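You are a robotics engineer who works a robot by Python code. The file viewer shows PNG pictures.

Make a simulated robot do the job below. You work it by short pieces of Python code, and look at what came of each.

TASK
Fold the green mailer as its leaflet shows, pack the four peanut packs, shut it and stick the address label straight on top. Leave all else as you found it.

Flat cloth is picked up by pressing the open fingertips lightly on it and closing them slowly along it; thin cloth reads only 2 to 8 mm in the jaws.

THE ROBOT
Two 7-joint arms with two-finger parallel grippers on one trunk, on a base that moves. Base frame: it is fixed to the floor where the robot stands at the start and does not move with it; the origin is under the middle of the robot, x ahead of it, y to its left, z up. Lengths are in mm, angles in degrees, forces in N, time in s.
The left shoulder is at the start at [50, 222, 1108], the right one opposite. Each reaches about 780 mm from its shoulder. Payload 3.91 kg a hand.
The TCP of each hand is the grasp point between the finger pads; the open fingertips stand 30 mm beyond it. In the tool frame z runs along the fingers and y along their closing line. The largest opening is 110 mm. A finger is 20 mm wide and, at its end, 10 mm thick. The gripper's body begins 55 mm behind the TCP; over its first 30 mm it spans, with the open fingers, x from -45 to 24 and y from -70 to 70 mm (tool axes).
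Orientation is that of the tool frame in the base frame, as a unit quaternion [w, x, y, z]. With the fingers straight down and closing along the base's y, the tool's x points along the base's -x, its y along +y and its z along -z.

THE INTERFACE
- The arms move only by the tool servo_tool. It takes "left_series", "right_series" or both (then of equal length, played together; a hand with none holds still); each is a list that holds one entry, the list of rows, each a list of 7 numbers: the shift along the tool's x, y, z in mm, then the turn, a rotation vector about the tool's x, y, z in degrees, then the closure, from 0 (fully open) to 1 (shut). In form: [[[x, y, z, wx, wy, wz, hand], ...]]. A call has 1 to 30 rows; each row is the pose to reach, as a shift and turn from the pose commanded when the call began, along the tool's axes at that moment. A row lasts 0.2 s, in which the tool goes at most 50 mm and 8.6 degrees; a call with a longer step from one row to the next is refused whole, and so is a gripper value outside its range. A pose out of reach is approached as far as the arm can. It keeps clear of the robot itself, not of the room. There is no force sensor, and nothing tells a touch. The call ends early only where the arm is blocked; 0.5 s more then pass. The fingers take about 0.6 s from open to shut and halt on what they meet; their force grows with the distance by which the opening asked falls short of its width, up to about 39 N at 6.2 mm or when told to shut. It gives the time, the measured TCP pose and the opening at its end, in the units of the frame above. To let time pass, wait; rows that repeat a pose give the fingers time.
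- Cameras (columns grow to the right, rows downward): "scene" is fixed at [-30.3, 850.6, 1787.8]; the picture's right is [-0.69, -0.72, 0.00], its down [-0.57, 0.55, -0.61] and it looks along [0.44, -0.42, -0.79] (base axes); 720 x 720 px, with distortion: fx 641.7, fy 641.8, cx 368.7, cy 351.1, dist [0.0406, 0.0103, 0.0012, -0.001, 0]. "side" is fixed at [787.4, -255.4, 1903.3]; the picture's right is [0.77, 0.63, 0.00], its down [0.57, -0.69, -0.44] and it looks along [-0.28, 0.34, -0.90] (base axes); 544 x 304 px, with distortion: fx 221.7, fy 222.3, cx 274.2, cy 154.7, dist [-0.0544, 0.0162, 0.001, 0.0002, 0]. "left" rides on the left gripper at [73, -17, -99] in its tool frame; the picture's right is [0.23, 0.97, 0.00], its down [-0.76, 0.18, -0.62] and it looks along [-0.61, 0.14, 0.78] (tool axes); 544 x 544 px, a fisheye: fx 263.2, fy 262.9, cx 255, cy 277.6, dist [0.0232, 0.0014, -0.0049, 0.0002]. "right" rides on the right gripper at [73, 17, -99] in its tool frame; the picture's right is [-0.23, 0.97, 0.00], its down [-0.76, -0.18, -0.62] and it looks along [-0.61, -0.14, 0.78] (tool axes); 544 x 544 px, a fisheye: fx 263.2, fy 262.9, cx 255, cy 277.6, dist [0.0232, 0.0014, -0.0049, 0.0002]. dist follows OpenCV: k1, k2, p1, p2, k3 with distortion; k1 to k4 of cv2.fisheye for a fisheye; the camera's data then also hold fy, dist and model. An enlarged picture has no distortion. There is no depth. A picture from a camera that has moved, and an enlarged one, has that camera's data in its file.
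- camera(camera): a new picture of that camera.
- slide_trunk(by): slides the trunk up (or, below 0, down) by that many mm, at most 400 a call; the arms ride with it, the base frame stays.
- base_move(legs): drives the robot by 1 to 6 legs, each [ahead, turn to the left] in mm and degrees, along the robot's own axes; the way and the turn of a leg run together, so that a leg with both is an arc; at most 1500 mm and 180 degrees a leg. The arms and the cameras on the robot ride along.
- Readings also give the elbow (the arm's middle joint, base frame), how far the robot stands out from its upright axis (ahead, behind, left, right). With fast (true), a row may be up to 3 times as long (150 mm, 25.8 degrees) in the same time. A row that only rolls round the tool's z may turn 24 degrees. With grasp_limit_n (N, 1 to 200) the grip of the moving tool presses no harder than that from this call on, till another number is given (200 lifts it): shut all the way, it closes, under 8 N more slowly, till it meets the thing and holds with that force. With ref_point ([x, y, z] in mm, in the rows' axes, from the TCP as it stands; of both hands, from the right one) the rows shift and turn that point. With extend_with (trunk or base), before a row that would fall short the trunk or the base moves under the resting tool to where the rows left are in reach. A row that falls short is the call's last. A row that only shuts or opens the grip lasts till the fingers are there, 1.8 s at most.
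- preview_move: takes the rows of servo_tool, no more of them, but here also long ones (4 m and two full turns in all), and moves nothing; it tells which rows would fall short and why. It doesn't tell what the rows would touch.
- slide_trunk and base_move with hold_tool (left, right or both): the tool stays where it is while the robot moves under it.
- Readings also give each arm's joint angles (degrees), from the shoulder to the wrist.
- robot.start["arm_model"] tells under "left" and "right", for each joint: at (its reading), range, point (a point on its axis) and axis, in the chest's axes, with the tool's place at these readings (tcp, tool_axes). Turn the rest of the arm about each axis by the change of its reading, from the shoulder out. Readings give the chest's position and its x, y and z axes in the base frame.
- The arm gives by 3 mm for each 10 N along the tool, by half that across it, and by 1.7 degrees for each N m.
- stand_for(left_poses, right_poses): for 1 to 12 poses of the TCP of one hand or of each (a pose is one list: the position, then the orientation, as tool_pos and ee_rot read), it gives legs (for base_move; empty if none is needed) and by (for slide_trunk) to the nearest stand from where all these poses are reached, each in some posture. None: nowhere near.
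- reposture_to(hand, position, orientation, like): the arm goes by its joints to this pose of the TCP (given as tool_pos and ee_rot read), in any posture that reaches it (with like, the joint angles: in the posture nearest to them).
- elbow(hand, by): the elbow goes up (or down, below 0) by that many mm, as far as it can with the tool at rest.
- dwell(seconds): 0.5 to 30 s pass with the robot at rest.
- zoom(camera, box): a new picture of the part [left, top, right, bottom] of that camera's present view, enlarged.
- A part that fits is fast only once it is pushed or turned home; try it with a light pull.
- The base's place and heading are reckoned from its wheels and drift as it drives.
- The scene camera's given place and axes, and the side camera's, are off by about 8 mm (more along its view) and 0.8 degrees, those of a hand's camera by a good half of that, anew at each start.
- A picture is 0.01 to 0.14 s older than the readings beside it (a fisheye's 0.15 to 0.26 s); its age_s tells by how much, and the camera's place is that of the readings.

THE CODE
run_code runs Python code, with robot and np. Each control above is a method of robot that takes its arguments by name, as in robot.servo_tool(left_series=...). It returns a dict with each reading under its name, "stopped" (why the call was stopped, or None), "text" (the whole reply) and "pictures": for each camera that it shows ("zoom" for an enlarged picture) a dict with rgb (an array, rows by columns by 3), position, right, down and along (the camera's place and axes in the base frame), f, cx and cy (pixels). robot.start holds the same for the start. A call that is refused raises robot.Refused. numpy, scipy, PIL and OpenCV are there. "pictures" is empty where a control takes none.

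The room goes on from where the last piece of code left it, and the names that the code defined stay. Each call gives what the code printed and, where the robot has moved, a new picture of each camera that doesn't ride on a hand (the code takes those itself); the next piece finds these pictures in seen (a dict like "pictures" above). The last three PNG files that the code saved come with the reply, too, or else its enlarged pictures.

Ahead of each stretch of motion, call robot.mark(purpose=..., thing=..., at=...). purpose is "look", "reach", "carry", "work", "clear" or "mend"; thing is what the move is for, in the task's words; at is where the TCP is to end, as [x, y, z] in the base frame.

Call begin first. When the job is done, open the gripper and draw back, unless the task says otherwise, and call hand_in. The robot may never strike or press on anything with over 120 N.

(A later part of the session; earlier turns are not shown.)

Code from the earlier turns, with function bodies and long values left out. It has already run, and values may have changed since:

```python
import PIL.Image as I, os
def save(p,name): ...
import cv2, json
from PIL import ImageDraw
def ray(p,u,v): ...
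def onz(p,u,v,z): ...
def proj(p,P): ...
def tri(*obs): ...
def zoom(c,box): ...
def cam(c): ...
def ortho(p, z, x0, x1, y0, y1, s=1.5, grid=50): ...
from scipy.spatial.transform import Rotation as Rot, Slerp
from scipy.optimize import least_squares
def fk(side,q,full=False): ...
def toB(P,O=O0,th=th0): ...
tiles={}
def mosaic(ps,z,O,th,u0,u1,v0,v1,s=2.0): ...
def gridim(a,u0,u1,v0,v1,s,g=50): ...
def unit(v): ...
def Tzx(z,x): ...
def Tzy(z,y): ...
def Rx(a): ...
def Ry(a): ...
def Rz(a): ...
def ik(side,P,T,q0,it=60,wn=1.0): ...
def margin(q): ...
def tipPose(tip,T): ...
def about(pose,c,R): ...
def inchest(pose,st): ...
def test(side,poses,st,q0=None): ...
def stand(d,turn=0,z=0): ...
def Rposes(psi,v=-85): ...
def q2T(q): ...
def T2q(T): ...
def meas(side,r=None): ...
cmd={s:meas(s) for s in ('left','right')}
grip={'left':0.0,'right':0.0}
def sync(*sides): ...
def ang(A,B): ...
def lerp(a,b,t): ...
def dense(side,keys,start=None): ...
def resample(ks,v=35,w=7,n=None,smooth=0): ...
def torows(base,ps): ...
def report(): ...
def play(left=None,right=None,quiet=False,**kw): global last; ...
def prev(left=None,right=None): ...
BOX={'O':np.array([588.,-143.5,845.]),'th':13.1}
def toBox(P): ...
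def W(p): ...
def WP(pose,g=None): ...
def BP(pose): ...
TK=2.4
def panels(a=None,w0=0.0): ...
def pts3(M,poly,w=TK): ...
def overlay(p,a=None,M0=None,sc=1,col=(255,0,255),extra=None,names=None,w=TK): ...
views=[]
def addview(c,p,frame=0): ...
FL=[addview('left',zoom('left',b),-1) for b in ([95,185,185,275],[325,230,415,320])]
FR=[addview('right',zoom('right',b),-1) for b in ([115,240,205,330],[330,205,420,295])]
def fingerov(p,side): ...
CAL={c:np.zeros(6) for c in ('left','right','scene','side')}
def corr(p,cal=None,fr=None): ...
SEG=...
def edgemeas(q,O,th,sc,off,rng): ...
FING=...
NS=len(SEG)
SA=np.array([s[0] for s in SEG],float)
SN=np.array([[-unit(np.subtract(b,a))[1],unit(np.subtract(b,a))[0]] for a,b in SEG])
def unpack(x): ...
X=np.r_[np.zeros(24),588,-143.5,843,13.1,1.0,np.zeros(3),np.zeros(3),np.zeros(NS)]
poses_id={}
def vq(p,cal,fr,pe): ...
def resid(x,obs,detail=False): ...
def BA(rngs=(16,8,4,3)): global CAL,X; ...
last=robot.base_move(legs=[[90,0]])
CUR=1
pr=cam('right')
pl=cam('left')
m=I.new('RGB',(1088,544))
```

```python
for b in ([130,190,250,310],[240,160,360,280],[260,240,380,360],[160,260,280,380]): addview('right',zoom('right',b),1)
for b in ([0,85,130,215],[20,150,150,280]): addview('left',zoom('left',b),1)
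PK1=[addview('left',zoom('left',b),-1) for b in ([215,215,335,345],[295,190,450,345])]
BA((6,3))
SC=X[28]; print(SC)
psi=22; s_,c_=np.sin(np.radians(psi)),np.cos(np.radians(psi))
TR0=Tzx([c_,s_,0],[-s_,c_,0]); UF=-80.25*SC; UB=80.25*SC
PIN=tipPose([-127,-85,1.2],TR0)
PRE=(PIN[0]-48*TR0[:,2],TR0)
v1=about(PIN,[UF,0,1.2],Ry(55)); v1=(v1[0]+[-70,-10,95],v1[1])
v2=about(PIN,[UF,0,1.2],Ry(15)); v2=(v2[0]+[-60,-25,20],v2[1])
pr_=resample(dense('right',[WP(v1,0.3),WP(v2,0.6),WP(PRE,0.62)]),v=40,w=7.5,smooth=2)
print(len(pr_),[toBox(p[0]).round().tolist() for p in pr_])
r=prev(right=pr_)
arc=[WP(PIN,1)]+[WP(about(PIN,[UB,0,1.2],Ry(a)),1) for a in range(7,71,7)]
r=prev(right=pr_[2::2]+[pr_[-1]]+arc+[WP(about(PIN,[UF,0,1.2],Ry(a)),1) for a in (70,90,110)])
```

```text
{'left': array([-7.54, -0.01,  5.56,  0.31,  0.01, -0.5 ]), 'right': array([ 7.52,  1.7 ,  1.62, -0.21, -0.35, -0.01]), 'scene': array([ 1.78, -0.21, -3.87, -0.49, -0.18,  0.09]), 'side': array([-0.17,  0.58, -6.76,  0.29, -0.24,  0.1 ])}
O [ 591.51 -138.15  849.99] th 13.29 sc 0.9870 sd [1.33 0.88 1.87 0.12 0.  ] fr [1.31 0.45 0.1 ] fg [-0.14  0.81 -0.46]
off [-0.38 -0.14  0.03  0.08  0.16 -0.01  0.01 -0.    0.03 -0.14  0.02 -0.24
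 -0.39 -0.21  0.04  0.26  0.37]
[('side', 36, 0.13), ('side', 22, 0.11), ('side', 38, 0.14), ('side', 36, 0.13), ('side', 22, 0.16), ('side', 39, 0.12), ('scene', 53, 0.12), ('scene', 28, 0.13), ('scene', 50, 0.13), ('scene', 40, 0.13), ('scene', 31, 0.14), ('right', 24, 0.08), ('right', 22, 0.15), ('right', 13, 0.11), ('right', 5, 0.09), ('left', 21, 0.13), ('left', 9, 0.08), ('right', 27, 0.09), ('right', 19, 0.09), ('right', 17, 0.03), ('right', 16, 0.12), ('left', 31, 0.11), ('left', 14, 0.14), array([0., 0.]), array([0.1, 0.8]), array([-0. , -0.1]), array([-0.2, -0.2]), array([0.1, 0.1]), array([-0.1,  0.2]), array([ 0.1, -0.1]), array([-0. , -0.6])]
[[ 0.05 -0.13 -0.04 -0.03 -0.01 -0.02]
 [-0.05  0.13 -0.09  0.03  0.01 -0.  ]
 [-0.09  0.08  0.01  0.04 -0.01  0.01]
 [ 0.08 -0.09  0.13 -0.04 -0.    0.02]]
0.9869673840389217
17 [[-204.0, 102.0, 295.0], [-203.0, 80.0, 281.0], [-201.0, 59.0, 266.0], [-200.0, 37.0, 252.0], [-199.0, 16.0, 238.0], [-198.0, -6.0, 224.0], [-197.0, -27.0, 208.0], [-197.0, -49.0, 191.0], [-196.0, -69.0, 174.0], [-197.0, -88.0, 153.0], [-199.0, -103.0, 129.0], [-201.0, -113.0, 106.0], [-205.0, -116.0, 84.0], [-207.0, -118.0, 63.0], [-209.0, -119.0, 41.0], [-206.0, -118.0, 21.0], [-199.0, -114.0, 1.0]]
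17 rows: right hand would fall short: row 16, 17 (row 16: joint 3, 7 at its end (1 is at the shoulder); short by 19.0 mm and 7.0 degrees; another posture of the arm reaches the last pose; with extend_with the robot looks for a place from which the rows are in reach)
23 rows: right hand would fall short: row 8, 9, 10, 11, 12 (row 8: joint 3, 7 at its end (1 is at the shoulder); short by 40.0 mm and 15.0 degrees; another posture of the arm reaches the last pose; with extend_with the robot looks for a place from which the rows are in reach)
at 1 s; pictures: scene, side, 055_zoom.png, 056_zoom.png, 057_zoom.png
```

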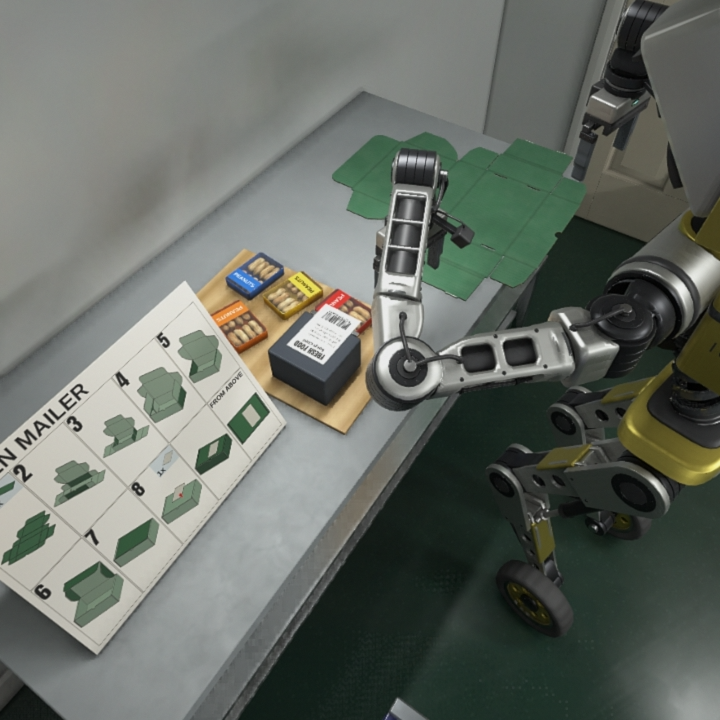

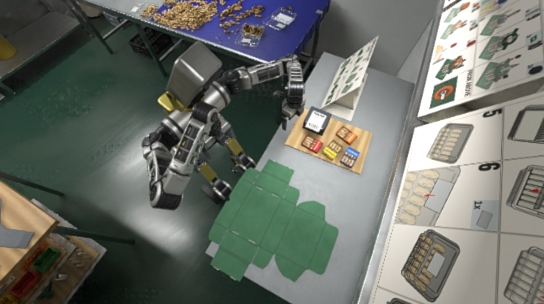

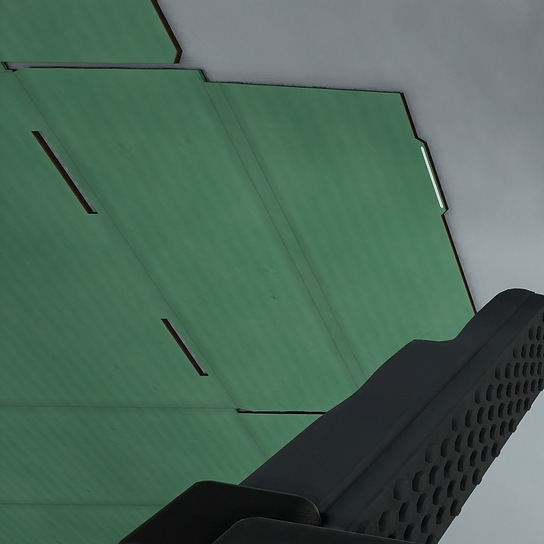

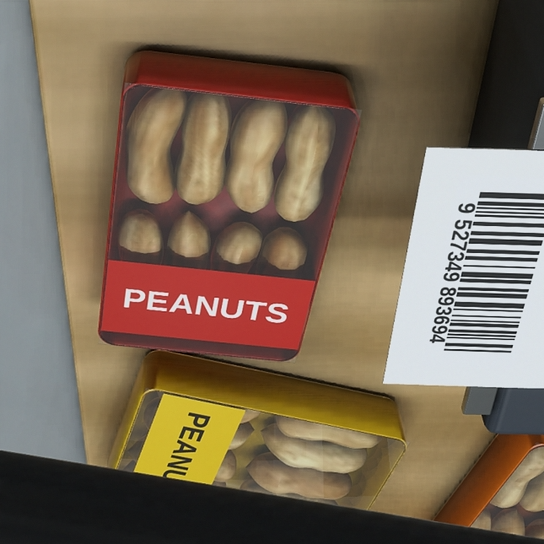

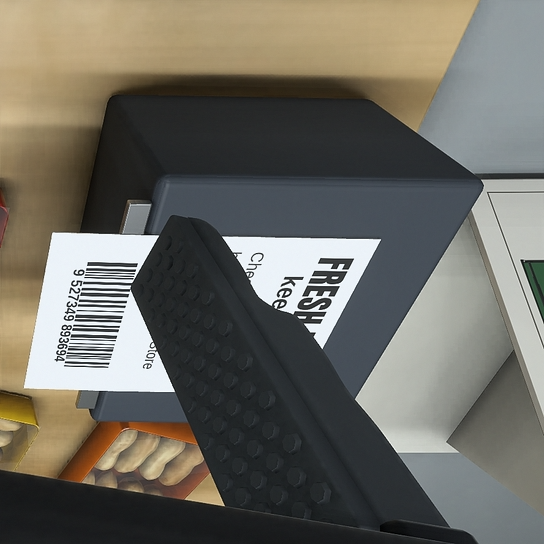

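```python
UE=-156.1*SC; HM=1.2
def hook(a,opn,pitch=45,v=-85,gap=0.0,back=0.0):
    # plank at angle a about the back crease; its front edge lies on the lower pad
    T=Ry(max(pitch,a))@TR0
    e=about((np.array([UE,0,HM]),np.eye(3)),[UB,0,HM],Ry(a))[0]
    R=Ry(max(pitch,a)); off=PIN[0]-np.array([UE,0,HM])
    P=e+R@off+T[:,1]*(max(opn,TK)/2-TK/2-gap)-T[:,2]*back
    return P,T,1-opn/110
H0=hook(0,62,gap=8); Hpre=hook(0,62,gap=14,back=45)
print(H0[0],Hpre[0])
v1=(Hpre[0]+[0,5,110],Ry(62)@TR0)
pr_=resample(dense('right',[WP(v1,0.3),WP(Hpre)]),v=40,w=7.5,smooth=2)
print(len(pr_),[toBox(p[0]).round().tolist() for p in pr_])
arc=[WP(H0)]+[WP(hook(a,max(0,62-a*1.4))) for a in range(0,71,7)]
r=prev(right=pr_[1::2]+[pr_[-1]]+arc+[WP(about(about(PIN,[UF,0,HM],Ry(70-a)),[UB,0,HM],Ry(a)),1) for a in (50,25,0)]+[WP(about(PIN,[UF,0,HM],Ry(a)),1) for a in (80,90,100,110)])
TLp=Tzx([0,-.5,-.866],[0,-1,0])
LP=tipPose([133,90,TK],TLp); Lpre=(LP[0]-45*TLp[:,2],TLp)
pl_=resample(dense('left',[WP((Lpre[0]+[-30,90,70],TLp),0.8),WP(Lpre,1)]),v=40,w=7.5,smooth=2)
print(len(pl_),[toBox(p[0]).round().tolist() for p in pl_])
Tb=Tzx([-.26,-.955,-.16],[0,0,1])
r=prev(left=pl_+[WP(LP,1),WP(Lpre,1),WP(tipPose([150,230,45],Tb),1),WP(tipPose([135,115,40],Tb),1),WP(tipPose([65,115,60],Tb),1)])
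```

```text
[-139.2  -96.2   17.1] [-172.9 -113.1   42.4]
13 [[-202.0, 102.0, 295.0], [-199.0, 81.0, 280.0], [-196.0, 60.0, 266.0], [-193.0, 39.0, 252.0], [-190.0, 17.0, 237.0], [-187.0, -4.0, 223.0], [-184.0, -25.0, 207.0], [-182.0, -46.0, 190.0], [-179.0, -67.0, 172.0], [-176.0, -88.0, 149.0], [-174.0, -105.0, 118.0], [-173.0, -111.0, 81.0], [-173.0, -113.0, 42.0]]
26 rows: every row is in reach
17 [[-21.0, 425.0, 189.0], [-12.0, 410.0, 185.0], [-3.0, 396.0, 182.0], [6.0, 381.0, 178.0], [15.0, 366.0, 174.0], [24.0, 351.0, 171.0], [32.0, 336.0, 167.0], [41.0, 321.0, 163.0], [50.0, 306.0, 159.0], [60.0, 289.0, 154.0], [69.0, 273.0, 149.0], [78.0, 257.0, 144.0], [89.0, 237.0, 136.0], [100.0, 216.0, 128.0], [113.0, 186.0, 111.0], [123.0, 156.0, 90.0], [133.0, 128.0, 67.0]]
22 rows: left hand would fall short: row 21 (row 21: the arm is stretched; short by 30.0 mm and 0.0 degrees; another posture of the arm reaches the last pose; with extend_with the robot looks for a place from which the rows are in reach)
at 1 s; pictures: scene, side
```

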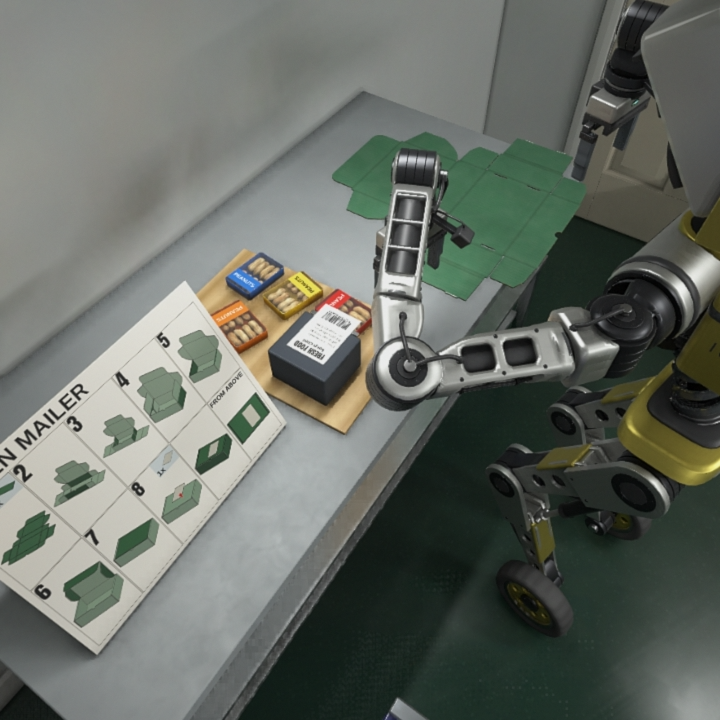

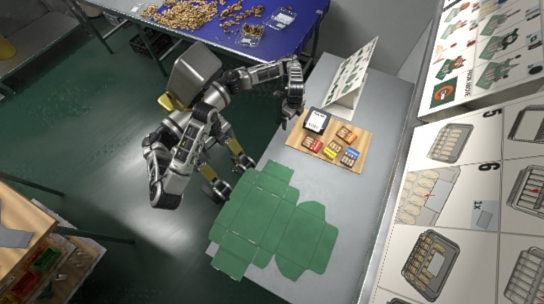

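```python
robot.mark(purpose='reach',thing='green mailer: front wall and back wall',at=W(Hpre[0]).tolist())
pr_=resample(dense('right',[WP(v1,0.3),WP(Hpre)]),n=17,smooth=2)
play(left=pl_,right=pr_)
def hands(name='a.png'):
    pl=cam('left'); pr=cam('right'); m=I.new('RGB',(1088,544)); m.paste(I.fromarray(pl['rgb']),(0,0)); m.paste(I.fromarray(pr['rgb']),(544,0)); m.save(name)
    pl=dict(pl,cam='left',tool=meas('left')); pr=dict(pr,cam='right',tool=meas('right')); return pl,pr
pl,pr=hands()
```

```text
t 5.3 rows 17
 left: pos [691.9  12.8 920.3] box [132.4 123.8  70.3] d [-0.6 -3.7  3. ] da 0.1 w 0.3 q [ 84  13 -82  53 -79  68 -41]
 right: pos [ 449.5 -289.2  893.1] box [-172.9 -114.3   43.1] d [-0.  -1.2  0.7] da 0.2 w 61.8 q [ 75 101 -97 132 -84  24 -94]
at 5 s; pictures: scene, side, a.png
```

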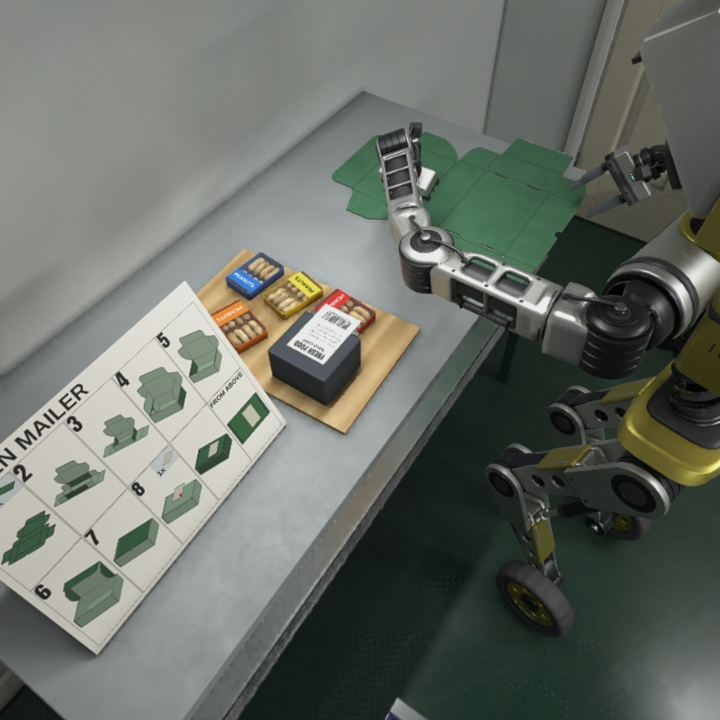

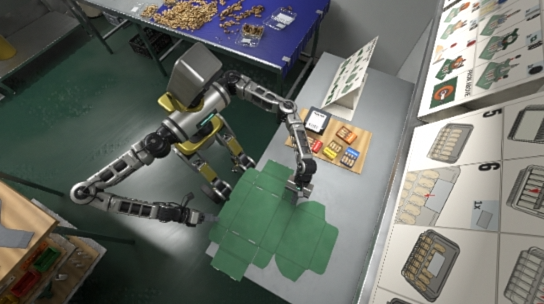

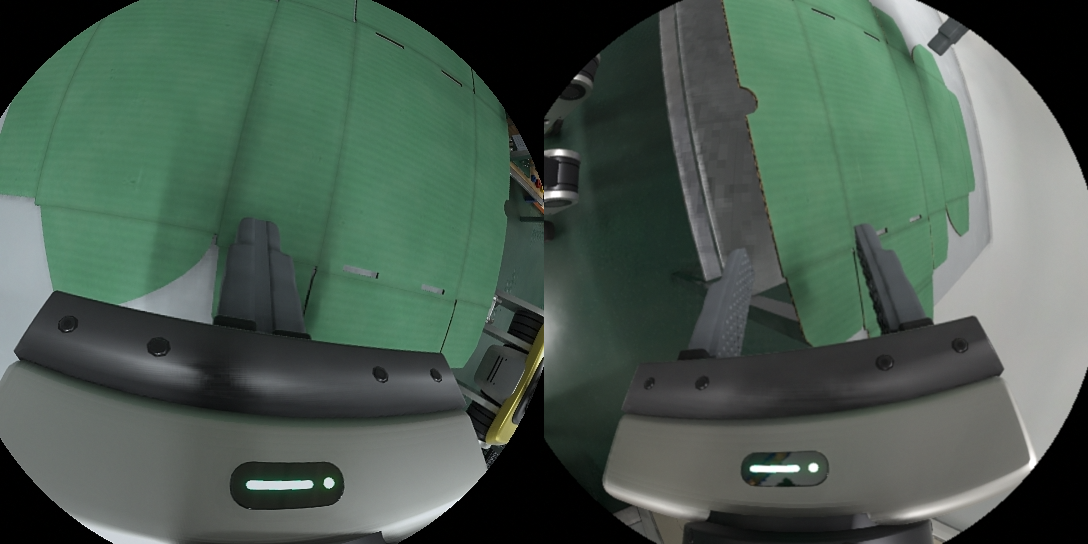

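```python
print(last['text'])
for b in ([150,0,330,180],[170,150,350,350],[310,20,440,260]): addview('right',zoom('right',b),1)
for b in ([20,170,200,310],[380,200,520,380]): addview('left',zoom('left',b),1)
_res=resid
def resid(x,obs,detail=False):
    r=_res(x,obs,detail)
    if not detail:
        n=len(poses_id)*6; r[-n:]=r[-n:]*np.tile([.4,.4,.4,.6,.6,.6],len(poses_id))
    return r
BA((6,3))
report()
_,_,_,SC,_,_,_,PE=unpack(X)
_pan=panels
def panels(a=None):
    o=_pan(a); out={}
    for k,(M,poly) in o.items():
        M=M.copy(); M[:3,3]*=SC; out[k]=(M,[(x*SC,y*SC) for x,y in poly])
    return out
m=I.new('RGB',(1632,816)); m.paste(overlay(corr(pl),sc=1.5),(0,0)); m.paste(overlay(corr(pr),sc=1.5),(816,0)); m.save('a.png')
```

```text
time_s: 5.3
left_tool_pos: [691.9, 12.8, 920.3]
left_ee_rot: [0.16, 0.758, -0.599, 0.203]
left_grip_width: 0.3
left_joint angles: [84.4, 13.2, -82.4, 53.0, -79.0, 68.2, -41.0]
left_elbow: [433.8, 272.8, 1077.0]
right_tool_pos: [449.5, -289.2, 893.1]
right_ee_rot: [0.096, 0.505, 0.757, 0.403]
right_grip_width: 61.8
right_joint angles: [74.7, 101.1, -97.3, 131.9, -84.2, 24.1, -93.8]
right_elbow: [105.3, -518.7, 1115.7]
left joints allow a turn about the tool's z of: [130.0, -220.0]
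right joints allow a turn about the tool's z of: [260.0, -80.0]
trunk travel left (down, up): [-350.0, 132.0]
robot x, y, heading: [91.2, 5.3, 0.1]
stands out: [653.0, 293.0, 338.0, 579.0]
chest position: [93.1, -0.4, 1105.8]
chest axes: [[1.0, 0.0028, 0.0001], [-0.0028, 1.0, -0.0003], [-0.0001, 0.0003, 1.0]]
{'left': array([-7.05, -0.36,  5.09,  0.22,  0.02, -0.57]), 'right': array([ 7.94,  2.1 ,  1.34, -0.07, -0.34, -0.01]), 'scene': array([-0.46,  0.78, -1.83, -0.49, -0.18,  0.16]), 'side': array([ 0.6 ,  0.24, -4.22,  0.28, -0.25,  0.18])}
O [ 592.59 -138.06  850.03] th 13.46 sc 0.9893 sd [0.73 0.53 1.06 0.09 0.  ] fr [1.65 0.07 0.19] fg [-0.01  1.08 -0.21]
off [-0.38 -0.16  0.04  0.15  0.15 -0.   -0.03 -0.04  0.05 -0.17 -0.01 -0.22
 -0.38 -0.21  0.04  0.32  0.36]
[('side', 36, 0.14), ('side', 22, 0.13), ('side', 38, 0.11), ('side', 36, 0.13), ('side', 22, 0.11), ('side', 39, 0.1), ('scene', 53, 0.12), ('scene', 28, 0.12), ('scene', 50, 0.12), ('scene', 40, 0.1), ('scene', 31, 0.14), ('right', 23, 0.12), ('right', 22, 0.14), ('right', 13, 0.12), ('right', 5, 0.17), ('left', 21, 0.09), ('left', 9, 0.08), ('right', 28, 0.09), ('right', 19, 0.14), ('right', 17, 0.14), ('right', 16, 0.16), ('left', 31, 0.13), ('left', 14, 0.15), ('right', 19, 0.09), ('right', 11, 0.09), ('right', 31, 0.19), ('left', 13, 0.37), ('left', 15, 0.24), array([0. , 0.1]), array([0.1, 1. ]), array([-0.2, -0. ]), array([-0.5, -0. ]), array([ 0.1, -0. ]), array([-0.1,  0.3]), array([ 0.1, -0. ]), array([ 0. , -0.3])]
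[[ 0.08 -0.17  0.06  0.04 -0.06  0.  ]
 [-0.02  0.16  0.07  0.01 -0.01 -0.02]
 [ 0.33  0.36  0.23  0.11 -0.07  0.12]
 [ 0.31  0.18  0.33 -0.04  0.    0.07]
 [-0.79  0.64 -0.9   0.06  0.21 -0.01]
 [ 0.09 -1.17  0.26 -0.03  0.01 -0.  ]]
 left: pos [691.9  12.8 920.3] box [131.7 123.6  70.3] d [-0.6 -3.7  3. ] da 0.1 w 0.3 q [ 84  13 -82  53 -79  68 -41]
 right: pos [ 449.5 -289.2  893.1] box [-174.3 -113.7   43.1] d [-0.  -1.2  0.7] da 0.2 w 61.8 q [ 75 101 -97 132 -84  24 -94]
at 5 s; pictures: a.png
```

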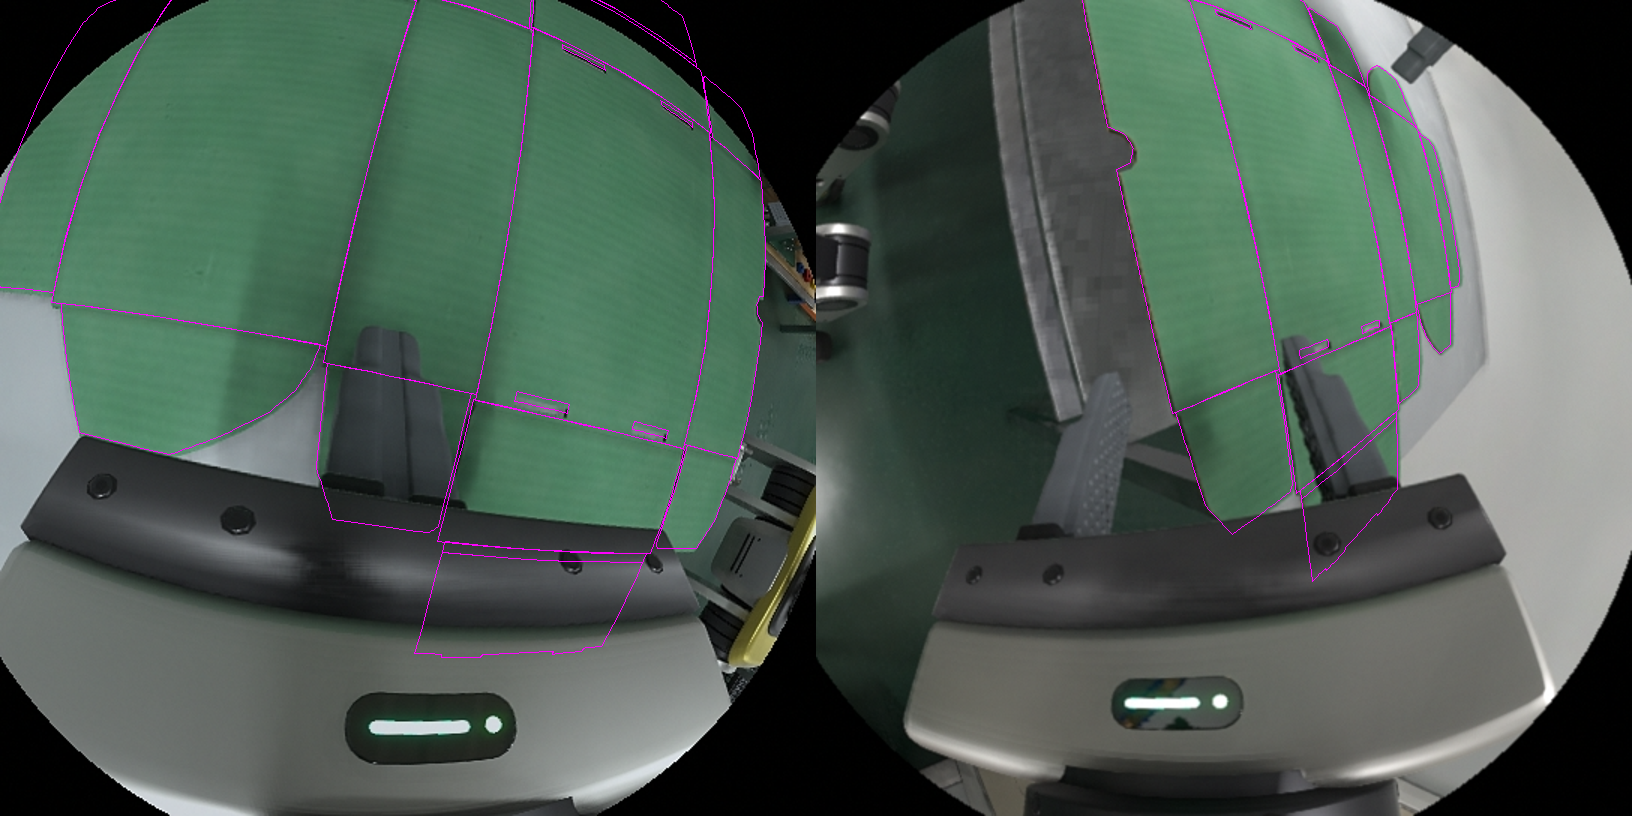

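```python
def resync(*sides,k=0.65):
    for s in sides:
        m=meas(s); c=lerp((*cmd[s],0),(*m,0),k); cmd[s]=(c[0],c[1])
resync('left','right')
UF=-80.25*SC; UB=80.25*SC; UE=-156.1*SC
PIN=tipPose([-126,-85,HM],TR0)
LP=tipPose([134,90,5.0],TLp)
robot.mark(purpose='reach',thing='green mailer: front wall and back wall',at=W(H0[0]).tolist())
H0=hook(0,62,gap=7)
pl_=resample(dense('left',[WP((LP[0]+[0,2,9],TLp),1)]),n=3)+[WP((LP[0]+[0,0,3],TLp),1),WP(LP,1)]
pr_=resample(dense('right',[WP(H0)]),n=5)
play(left=pl_,right=pr_)
robot.mark(purpose='work',thing='green mailer: fold the back crease',at=W(hook(30,30)[0]).tolist())
pr_=resample(dense('right',[WP(hook(a,62-a*1.05)) for a in range(0,31,3)]),v=16)
play(right=pr_)
pl,pr=hands()
```

```text
t 6.8 rows 5
 left: pos [698.4  -5.7 883.6] box [133.7 104.1  33.6] d [-0.3 -0.9  2.6] da 0.4 w 0.3 q [ 81   8 -83  46 -80  65 -44]
 right: pos [ 480.3 -264.   867.4] box [-138.5  -96.3   17.4] d [-0.7 -0.1  0.5] da 0.1 w 61.8 q [  72   90  -98  128 -100   21  -77]
t 8.8 rows 8
 left: pos [700.5  -4.7 886.6] box [136.  104.6  36.6] d [ 2.  -0.4  5.6] da 0.7 w 0.3 q [ 81   8 -83  46 -80  65 -44]
 right: pos [ 503.8 -258.1  977.9] box [-114.3  -96.1  127.9] d [-1.6  0.2  0.3] da 0.3 w 30.4 q [ 82  90 -83 129 -85  41 -77]
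at 9 s; pictures: scene, side, a.png
```

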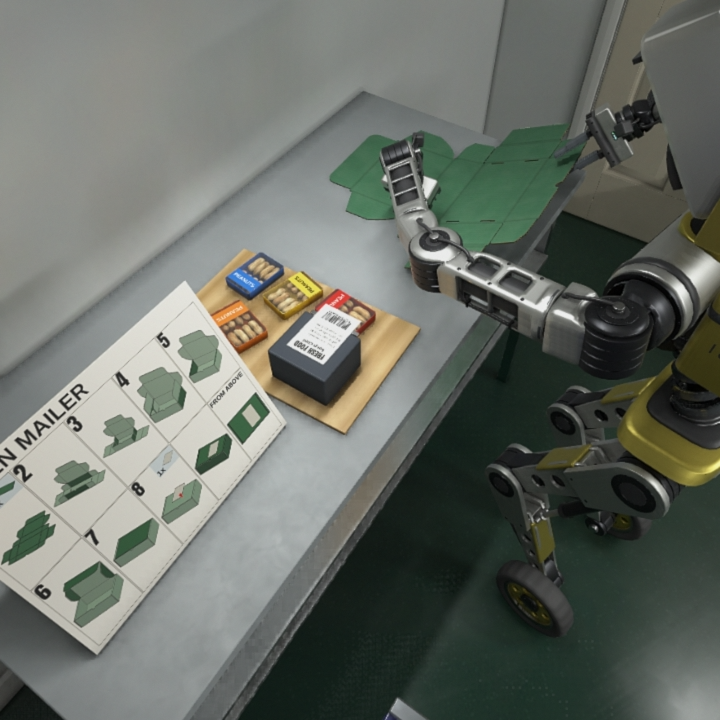

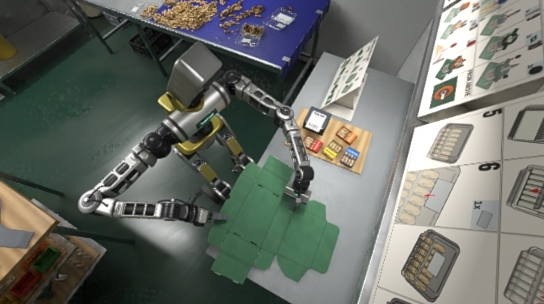

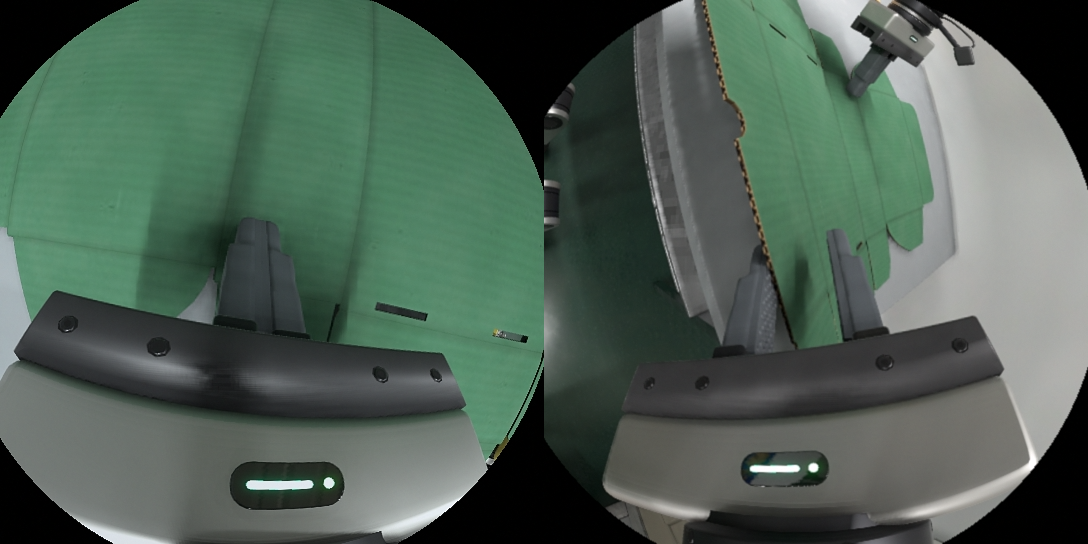

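```python
def Mrot(c,R,t=(0,0,0)):
    M=np.eye(4); M[:3,:3]=R; c=np.array(c,float); M[:3,3]=c-R@c+t; return M
def Z(c,box): 
    p=dict(zoom(c,box),cam=c)
    if c in ('left','right'): p['tool']=meas(c)
    return corr(p,fr=FR0 if c in ('scene','side') else None)
FR0=unpack(X)[4].copy()
def C(c):
    p=dict(cam(c),cam=c)
    if c in ('left','right'): p['tool']=meas(c)
    return corr(p,fr=FR0 if c in ('scene','side') else None)
M0=Mrot([UB,0,HM],Ry(30)); A={'b':30}
overlay(Z('scene',[320,100,600,300]),A,M0,sc=1.4).save('a.png')
overlay(Z('side',[195,155,345,290]),A,M0,sc=2).save('b.png')
m=I.new('RGB',(1632,816)); m.paste(overlay(corr(pl),A,M0,sc=1.5),(0,0)); m.paste(overlay(corr(pr),A,M0,sc=1.5),(816,0)); m.save('c.png')
```

```text
at 9 s; pictures: a.png, b.png, c.png
```

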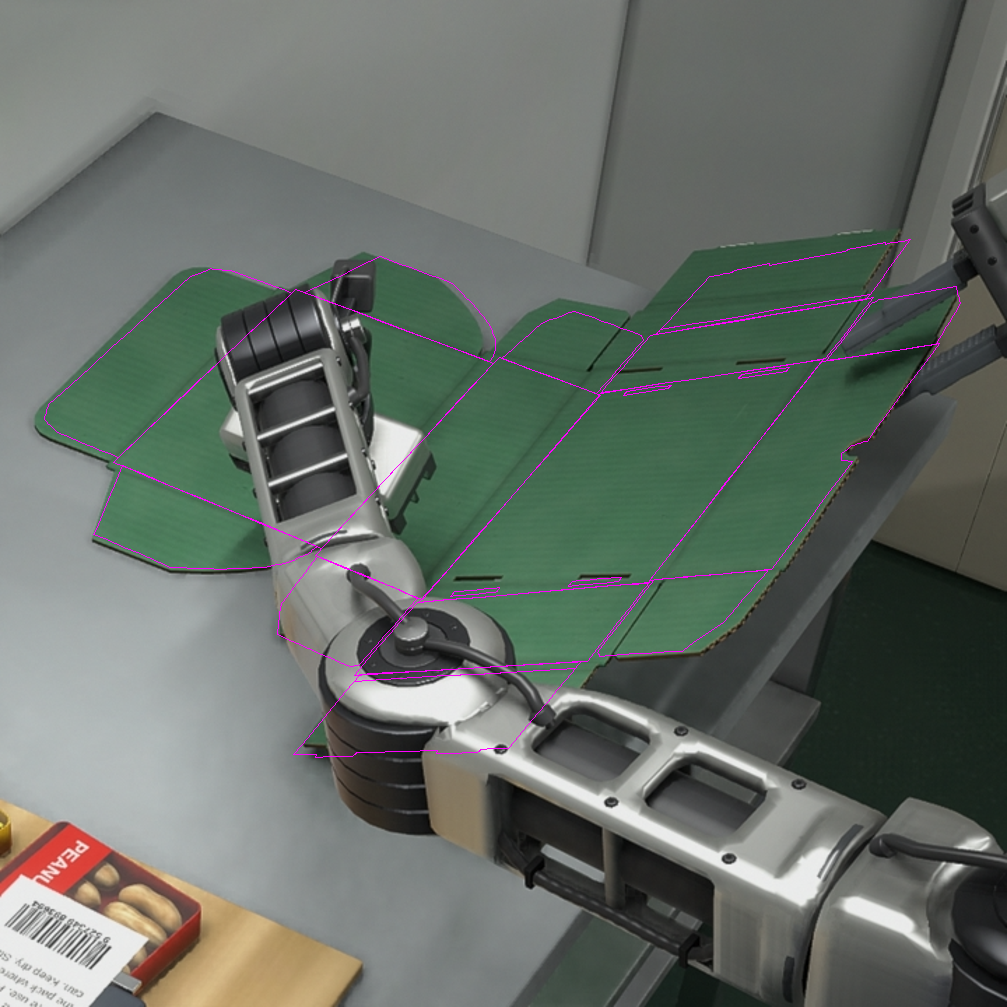

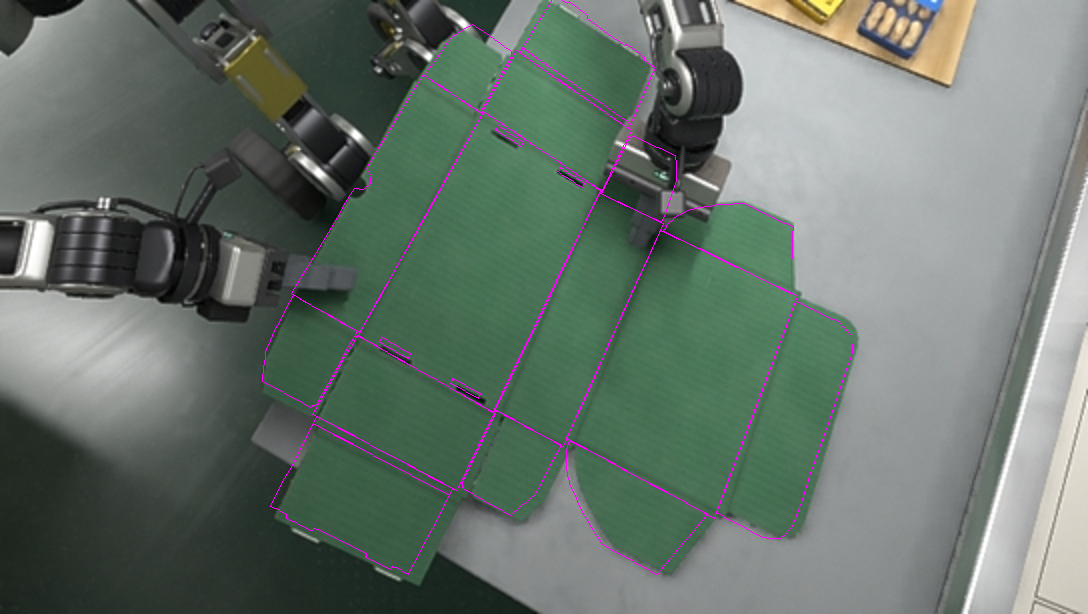

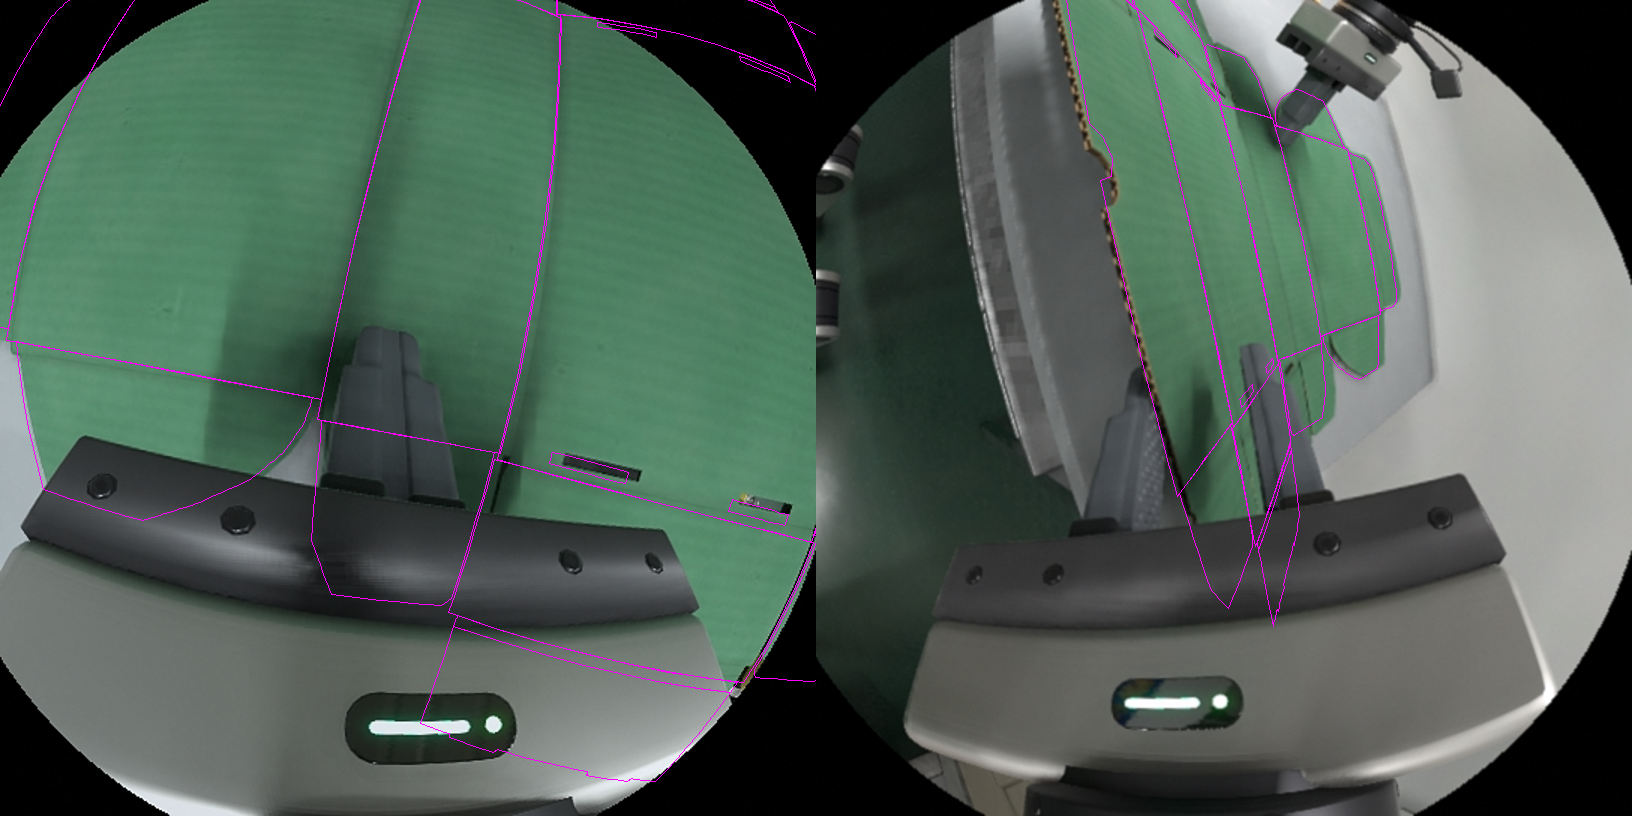

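```python
from matplotlib.path import Path as MPath
```

```text
Traceback (most recent call last):
  File "code23", line 2, in <module>
    from matplotlib.path import Path as MPath
ModuleNotFoundError: No module named 'matplotlib'
at 9 s; pictures: none, as the robot has not moved
```

```python
ANG=['f','b','lid','tuck','feL','feR','beL','beR','wL','sL','iL','wR','sR','iR','flL','flR']
ST=dict(tx=0,ty=0,tz=0,rx=0,ry=0,rz=0,**{k:0. for k in ANG})
def M_of(s): 
    M=np.eye(4); M[:3,:3]=Rz(s['rz'])@Ry(s['ry'])@Rx(s['rx']); M[:3,3]=[s['tx'],s['ty'],s['tz']]; return M
def inpoly(pts,poly):
    x,y=pts[:,0],pts[:,1]; ins=np.zeros(len(pts),bool); P=np.array(poly)
    for (x1,y1),(x2,y2) in zip(P,np.roll(P,-1,0)):
        if y1!=y2: ins^=((y1>y)!=(y2>y))&(x<(x2-x1)*(y-y1)/(y2-y1)+x1)
    return ins
HINGE={'base':[0,1,2,3],'front':[0,1,8],'back':[0,1,2,3],'lid':[0,1,2,3],'tuck':[7],'fe':[5],'be':[5],'w':[0,2],'s':[0,1,2,3],'i':[0],'fl':[7]}
def freeedges(step=8):
    out=[]
    for n,(M,poly) in panels().items():
        k=n[:-1] if n[-1] in 'LR' else n; P=np.array(poly); slot=n.startswith('slot')
        area=np.sum(P[:,0]*np.roll(P[:,1],-1)-np.roll(P[:,0],-1)*P[:,1])
        for i in range(len(P)):
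            if not slot and i in HINGE[k]: continue
            a,b=P[i],P[(i+1)%len(P)]; L=np.linalg.norm(b-a)
            if L<10 and not slot: continue
            if k=='fl' and i<5: continue
            t=(b-a)/L; nn=np.array([t[1],-t[0]])*np.sign(area)*(-1 if slot else 1); m=max(1,int(L/step))
            for f in (np.arange(m)+.5)/m: out.append((n,a+(b-a)*f,nn,t))
    return out
FE=freeedges(); FEn=[e[0] for e in FE]; FEp=np.array([e[1] for e in FE]); FEnn=np.array([e[2] for e in FE]); FEt=np.array([e[3] for e in FE])
def world_panels(s):
    Bm=np.eye(4); Bm[:3,:3]=Rz(BOX['th']); Bm[:3,3]=BOX['O']; M0=Bm@M_of(s)
    return {n:(M0@M,poly) for n,(M,poly) in panels(s).items()}
def edgeobs(q,s,rng):
    wp=world_panels(s); Ms=np.array([wp[n][0] for n in FEn]); c=q['position']
    loc=np.einsum('nji,nj->ni',Ms[:,:3,:3],c-Ms[:,:3,3]); wv=np.where(loc[:,2]>TK/2,TK,0.)
    P=np.einsum('nij,nj->ni',Ms[:,:3,:3],np.c_[FEp,wv])+Ms[:,:3,3]
    N=np.einsum('nij,nj->ni',Ms[:,:3,:2],FEnn); Tt=np.einsum('nij,nj->ni',Ms[:,:3,:2],FEt)
    d=P-c; dist=np.linalg.norm(d,axis=1); ok=(d@q['along']>0.2*dist)&(np.abs(np.einsum('ni,ni->n',Ms[:,:3,2],d))>0.12*dist)
    for n,(M,poly) in wp.items():
        if n.startswith('slot'): continue
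        o=M[:3,:3].T@(c-M[:3,3]); dl=d@M[:3,:3]; t=(TK/2-o[2])/np.where(np.abs(dl[:,2])<1e-9,1e-9,dl[:,2])
        hit=(t>0)&(t*dist<dist-8)&inpoly(o[:2]+dl[:,:2]*t[:,None],poly)&np.array([m!=n and not(n=='base' and m.startswith('slot')) for m in FEn]); ok&=~hit
    uv=proj(q,P); tt=proj(q,P+Tt)-uv; nn=np.c_[tt[:,1],-tt[:,0]]; nn/=np.linalg.norm(nn,axis=1)[:,None]+1e-9
    nn*=np.sign(((proj(q,P+N)-uv)*nn).sum(1))[:,None]
    im=np.asarray(q['rgb']).astype(np.float32); g=cv2.GaussianBlur(im[...,1]-(im[...,0]+im[...,2])/2,(0,0),.6); h,w=g.shape; out=[]
    gr=g/(cv2.GaussianBlur(im[...,1],(0,0),.6)+25)
    for i in np.where(ok)[0]:
        ppm=q['f']/dist[i]; R_=rng*ppm+2; ts=np.arange(-R_-4,R_+4,.5); xy=(uv[i]+ts[:,None]*nn[i]).astype(np.float32)
        if xy.min()<1 or xy[:,0].max()>w-2 or xy[:,1].max()>h-2: continue
        pr=cv2.remap(g,xy[None,:,0],xy[None,:,1],cv2.INTER_LINEAR)[0]; p2=cv2.remap(gr,xy[None,:,0],xy[None,:,1],cv2.INTER_LINEAR)[0]
        sc=pr[:-8]-pr[8:]; good=(pr[:-8]>13)&(p2[:-8]>0.17)&(pr[8:]<0.5*pr[:-8])&(sc>9)
        dv=np.r_[0,(pr[:-2]-pr[2:]),0][4:-4]; pk=good&(dv>=np.roll(dv,1))&(dv>=np.roll(dv,-1))&(dv>1.5)
        if not pk.any(): continue
        t=ts[4:-4][pk]; t=t[np.argmin(np.abs(t))]; out.append((i,wv[i],*(uv[i]+t*nn[i]),*nn[i],ppm))
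    return np.array(out).reshape(-1,7)
def fit(pics,free,s0=None,rngs=(10,6,3,2),pts=(),verbose=True,prior=None):
    s=dict(s0 or ST); x0=np.array([s[k] for k in free],float); sig=np.array([(prior or {}).get(k,25.) for k in free])
    for rng in rngs:
        obs=[(q,edgeobs(q,s,rng)) for q in pics]
        def f(x):
            t=dict(s,**dict(zip(free,x))); wp=world_panels(t); r=[]
            for q,o in obs:
                if len(o)==0: continue
                ii=o[:,0].astype(int); Ms=np.array([wp[FEn[i]][0] for i in ii])
                P=np.einsum('nij,nj->ni',Ms[:,:3,:3],np.c_[FEp[ii],o[:,1]])+Ms[:,:3,3]
                e=((proj(q,P)-o[:,2:4])*o[:,4:6]).sum(1)/o[:,6]; c=max(.8,rng/3); r.append(np.sign(e)*np.sqrt(np.log1p((e/c)**2)))
            for q,n,xy,uv in pts:
                P=wp[n][0]@np.array([xy[0]*SC,xy[1]*SC,TK/2,1]); r.append((proj(q,P[:3])[0]-uv)*np.linalg.norm(P[:3]-q['position'])/q['f']/(1.0 if rng>3 else 2))
            return np.r_[np.concatenate(r) if r else [],(x-x0)/sig]
        res=least_squares(f,[s[k] for k in free],max_nfev=15); s.update(zip(free,res.x))
    sd=np.sqrt(np.diag(np.linalg.inv(res.jac.T@res.jac)))
    if verbose: print('n',[len(o) for q,o in obs],' '.join(f'{k}={s[k]:.1f}({d:.1f})' for k,d in zip(free,sd)))
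    return s
def ov(q,s=None,sc=1,names=None): s=s or ST; return overlay(q,s,M_of(s),sc=sc,names=names,w=TK/2)
def sheet(ims,name,cols=2):
    w=max(i.width for i in ims); rows=[ims[i:i+cols] for i in range(0,len(ims),cols)]
    m=I.new('RGB',(max(sum(i.width for i in r) for r in rows),sum(max(i.height for i in r) for r in rows))); y=0
    for r in rows:
        x=0
        for i in r: m.paste(i,(x,y)); x+=i.width
        y+=max(i.height for i in r)
    m.save(name)
def img(q,sc=1):
    im=I.fromarray(np.asarray(q['rgb']).astype('uint8')); return im if sc==1 else im.resize((int(im.width*sc),int(im.height*sc)),I.BICUBIC)
qs=Z('scene',[320,100,600,300]); qd=Z('side',[195,155,345,290]); ql=corr(pl); qr=corr(pr)
s=dict(ST,tx=UB*(1-np.cos(np.radians(27))),tz=UB*np.sin(np.radians(27))+8,ry=27,b=20,lid=7,f=4)
ST=fit([qs,qd,ql,qr],['tx','ty','tz','rx','ry','rz','f','b','lid','tuck','wL','wR'],s,rngs=(12,8,5,3,2))
sheet([ov(qs),ov(qd,sc=1.3),ov(ql),ov(qr)],'a.png')
```

```text
n [195, 212, 36, 132] tx=12.3(0.1) ty=-4.2(0.1) tz=45.8(0.2) rx=-0.6(0.0) ry=24.6(0.1) rz=1.7(0.0) f=6.2(0.3) b=16.9(0.4) lid=7.4(0.4) tuck=1.0(0.4) wL=-0.2(0.2) wR=-0.1(0.1)
at 9 s; pictures: a.png
```

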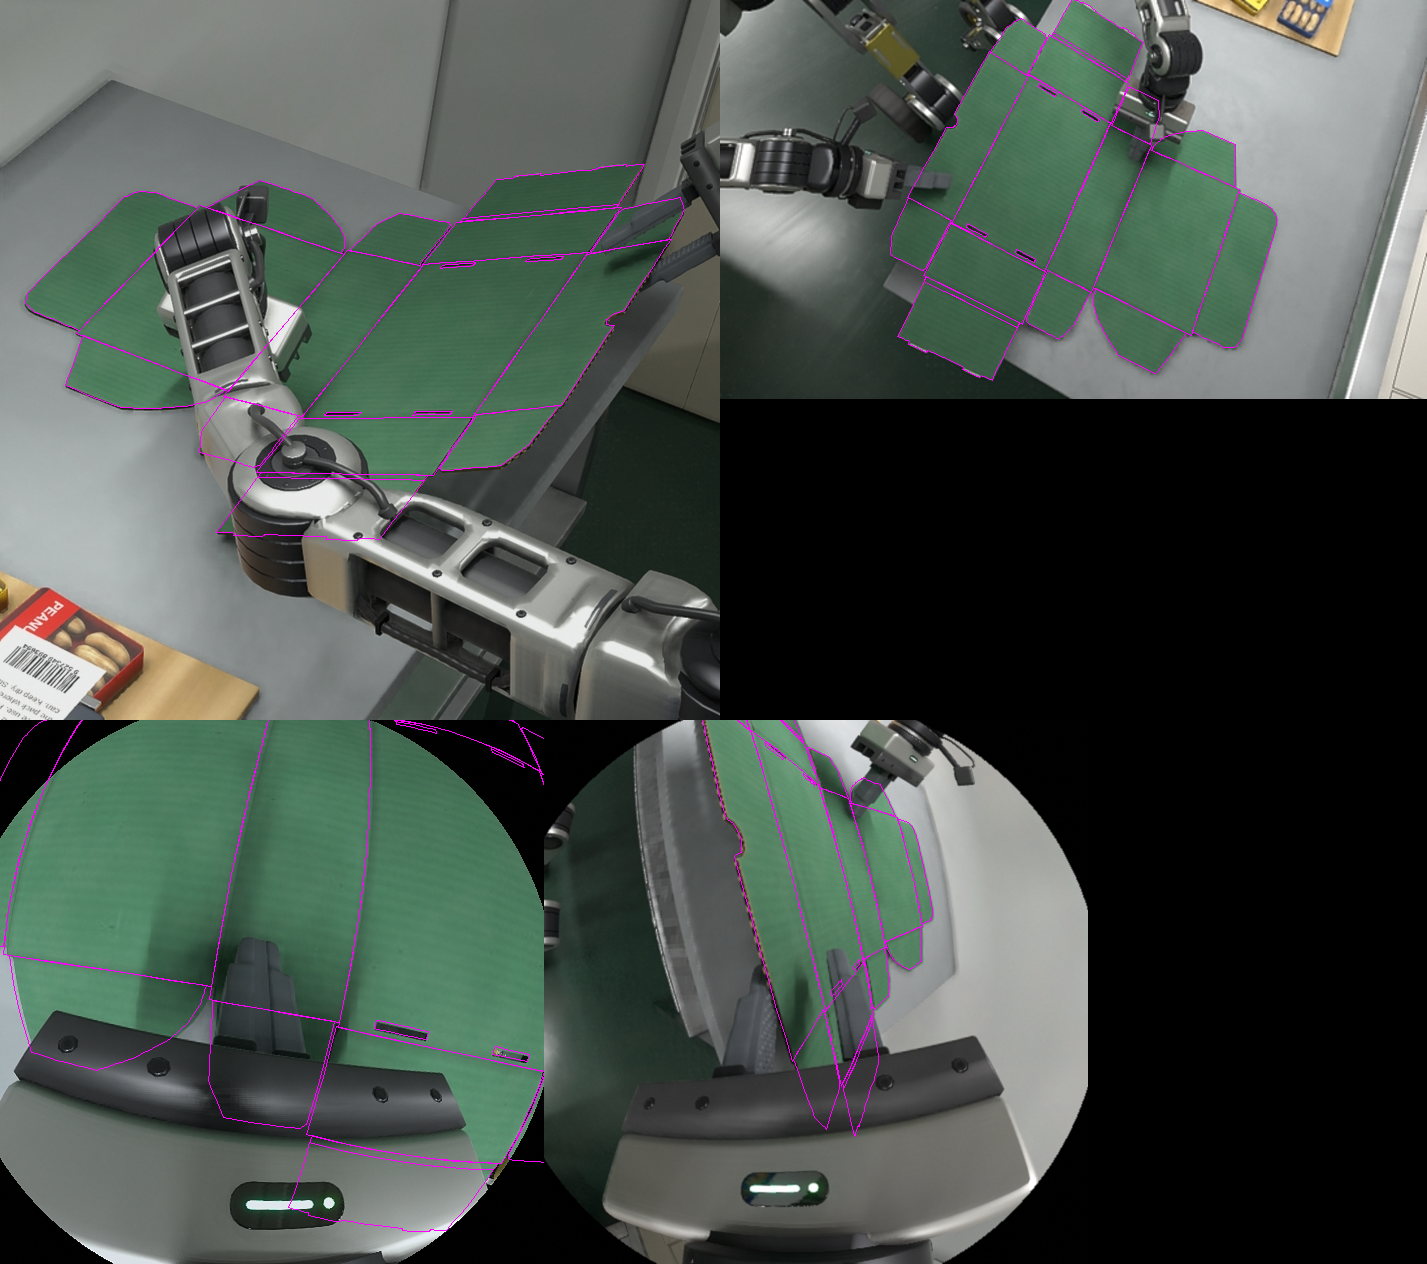

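```python
def rebase(s,panel='base',pt=(0,0),nominal=None):
    # move the box frame (x,y,yaw) so that a panel point lies over its nominal place; returns the state in the new frame
    M=world_panels(s)[panel][0]; P=(M@np.array([pt[0],pt[1],0,1]))[:3]; vy=M[:3,1]
    th=np.degrees(np.arctan2(-vy[0],vy[1])); Mw=world_panels(s)['base'][0]
    nm=np.array([*(nominal if nominal is not None else pt),0.]); O=P-Rz(th)@nm; O[2]=BOX['O'][2]
    BOX['O']=O; BOX['th']=th
    R=Rz(-th)@Mw[:3,:3]; t=Rz(-th)@(Mw[:3,3]-O); e=Rot.from_matrix(R).as_euler('ZYX',degrees=True)
    return dict(s,tx=t[0],ty=t[1],tz=t[2],rz=e[0],ry=e[1],rx=e[2])
ST=rebase(ST,'lid',(156.3*SC,0)); print(BOX,{k:round(v,1) for k,v in ST.items()}); report()
def tool_in(panel,side,s=None,pose=None):
    M=world_panels(s or ST)[panel][0]; P,T=pose or meas(side); return M[:3,:3].T@(P-M[:3,3]),M[:3,:3].T@T
P,T=tool_in('front','right'); print(P,T.round(2), 'tip',P+30*T[:,2])
Mf=world_panels(ST)['front'][0]; P,T=meas('right')
for v in (-80,-100,-120): print(T.T@((Mf@np.array([UE,v,0,1]))[:3]-P))
print(toBox((world_panels(ST)['base'][0]@np.array([UB,0,0,1]))[:3]))
```

```text
{'O': array([ 598.5, -141.6,  850. ]), 'th': np.float64(15.422819279978164)} {'tx': np.float64(7.4), 'ty': np.float64(0.4), 'tz': np.float64(45.8), 'rx': np.float64(-0.6), 'ry': np.float64(24.6), 'rz': np.float64(-0.2), 'f': np.float64(6.2), 'b': np.float64(16.9), 'lid': np.float64(7.4), 'tuck': np.float64(1.0), 'feL': 0.0, 'feR': 0.0, 'beL': 0.0, 'beR': 0.0, 'wL': np.float64(-0.2), 'sL': 0.0, 'iL': 0.0, 'wR': np.float64(-0.1), 'sR': 0.0, 'iR': 0.0, 'flL': 0.0, 'flR': 0.0}
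 left: pos [700.5  -4.7 886.6] box [134.7 104.8  36.6] d [ 2.  -0.5  5.6] da 0.7 w 0.3 q [ 81   8 -83  46 -80  65 -44]
 right: pos [ 503.8 -258.1  977.9] box [-122.3  -87.1  127.9] d [-1.6  0.2  0.3] da 0.3 w 30.4 q [ 82  90 -83 129 -85  41 -77]
[-153.4  -88.2   12. ] [[-0.3  0.2  0.9]
 [ 0.9 -0.   0.4]
 [ 0.1  1.  -0.2]] tip [-126.1  -77.4    5.5]
[  6.6 -12.1   4.6]
[-12.  -11.5  -2.6]
[-30.6 -10.8  -9.9]
[79.6  0.1 12.7]
at 9 s; pictures: none, as the robot has not moved
```

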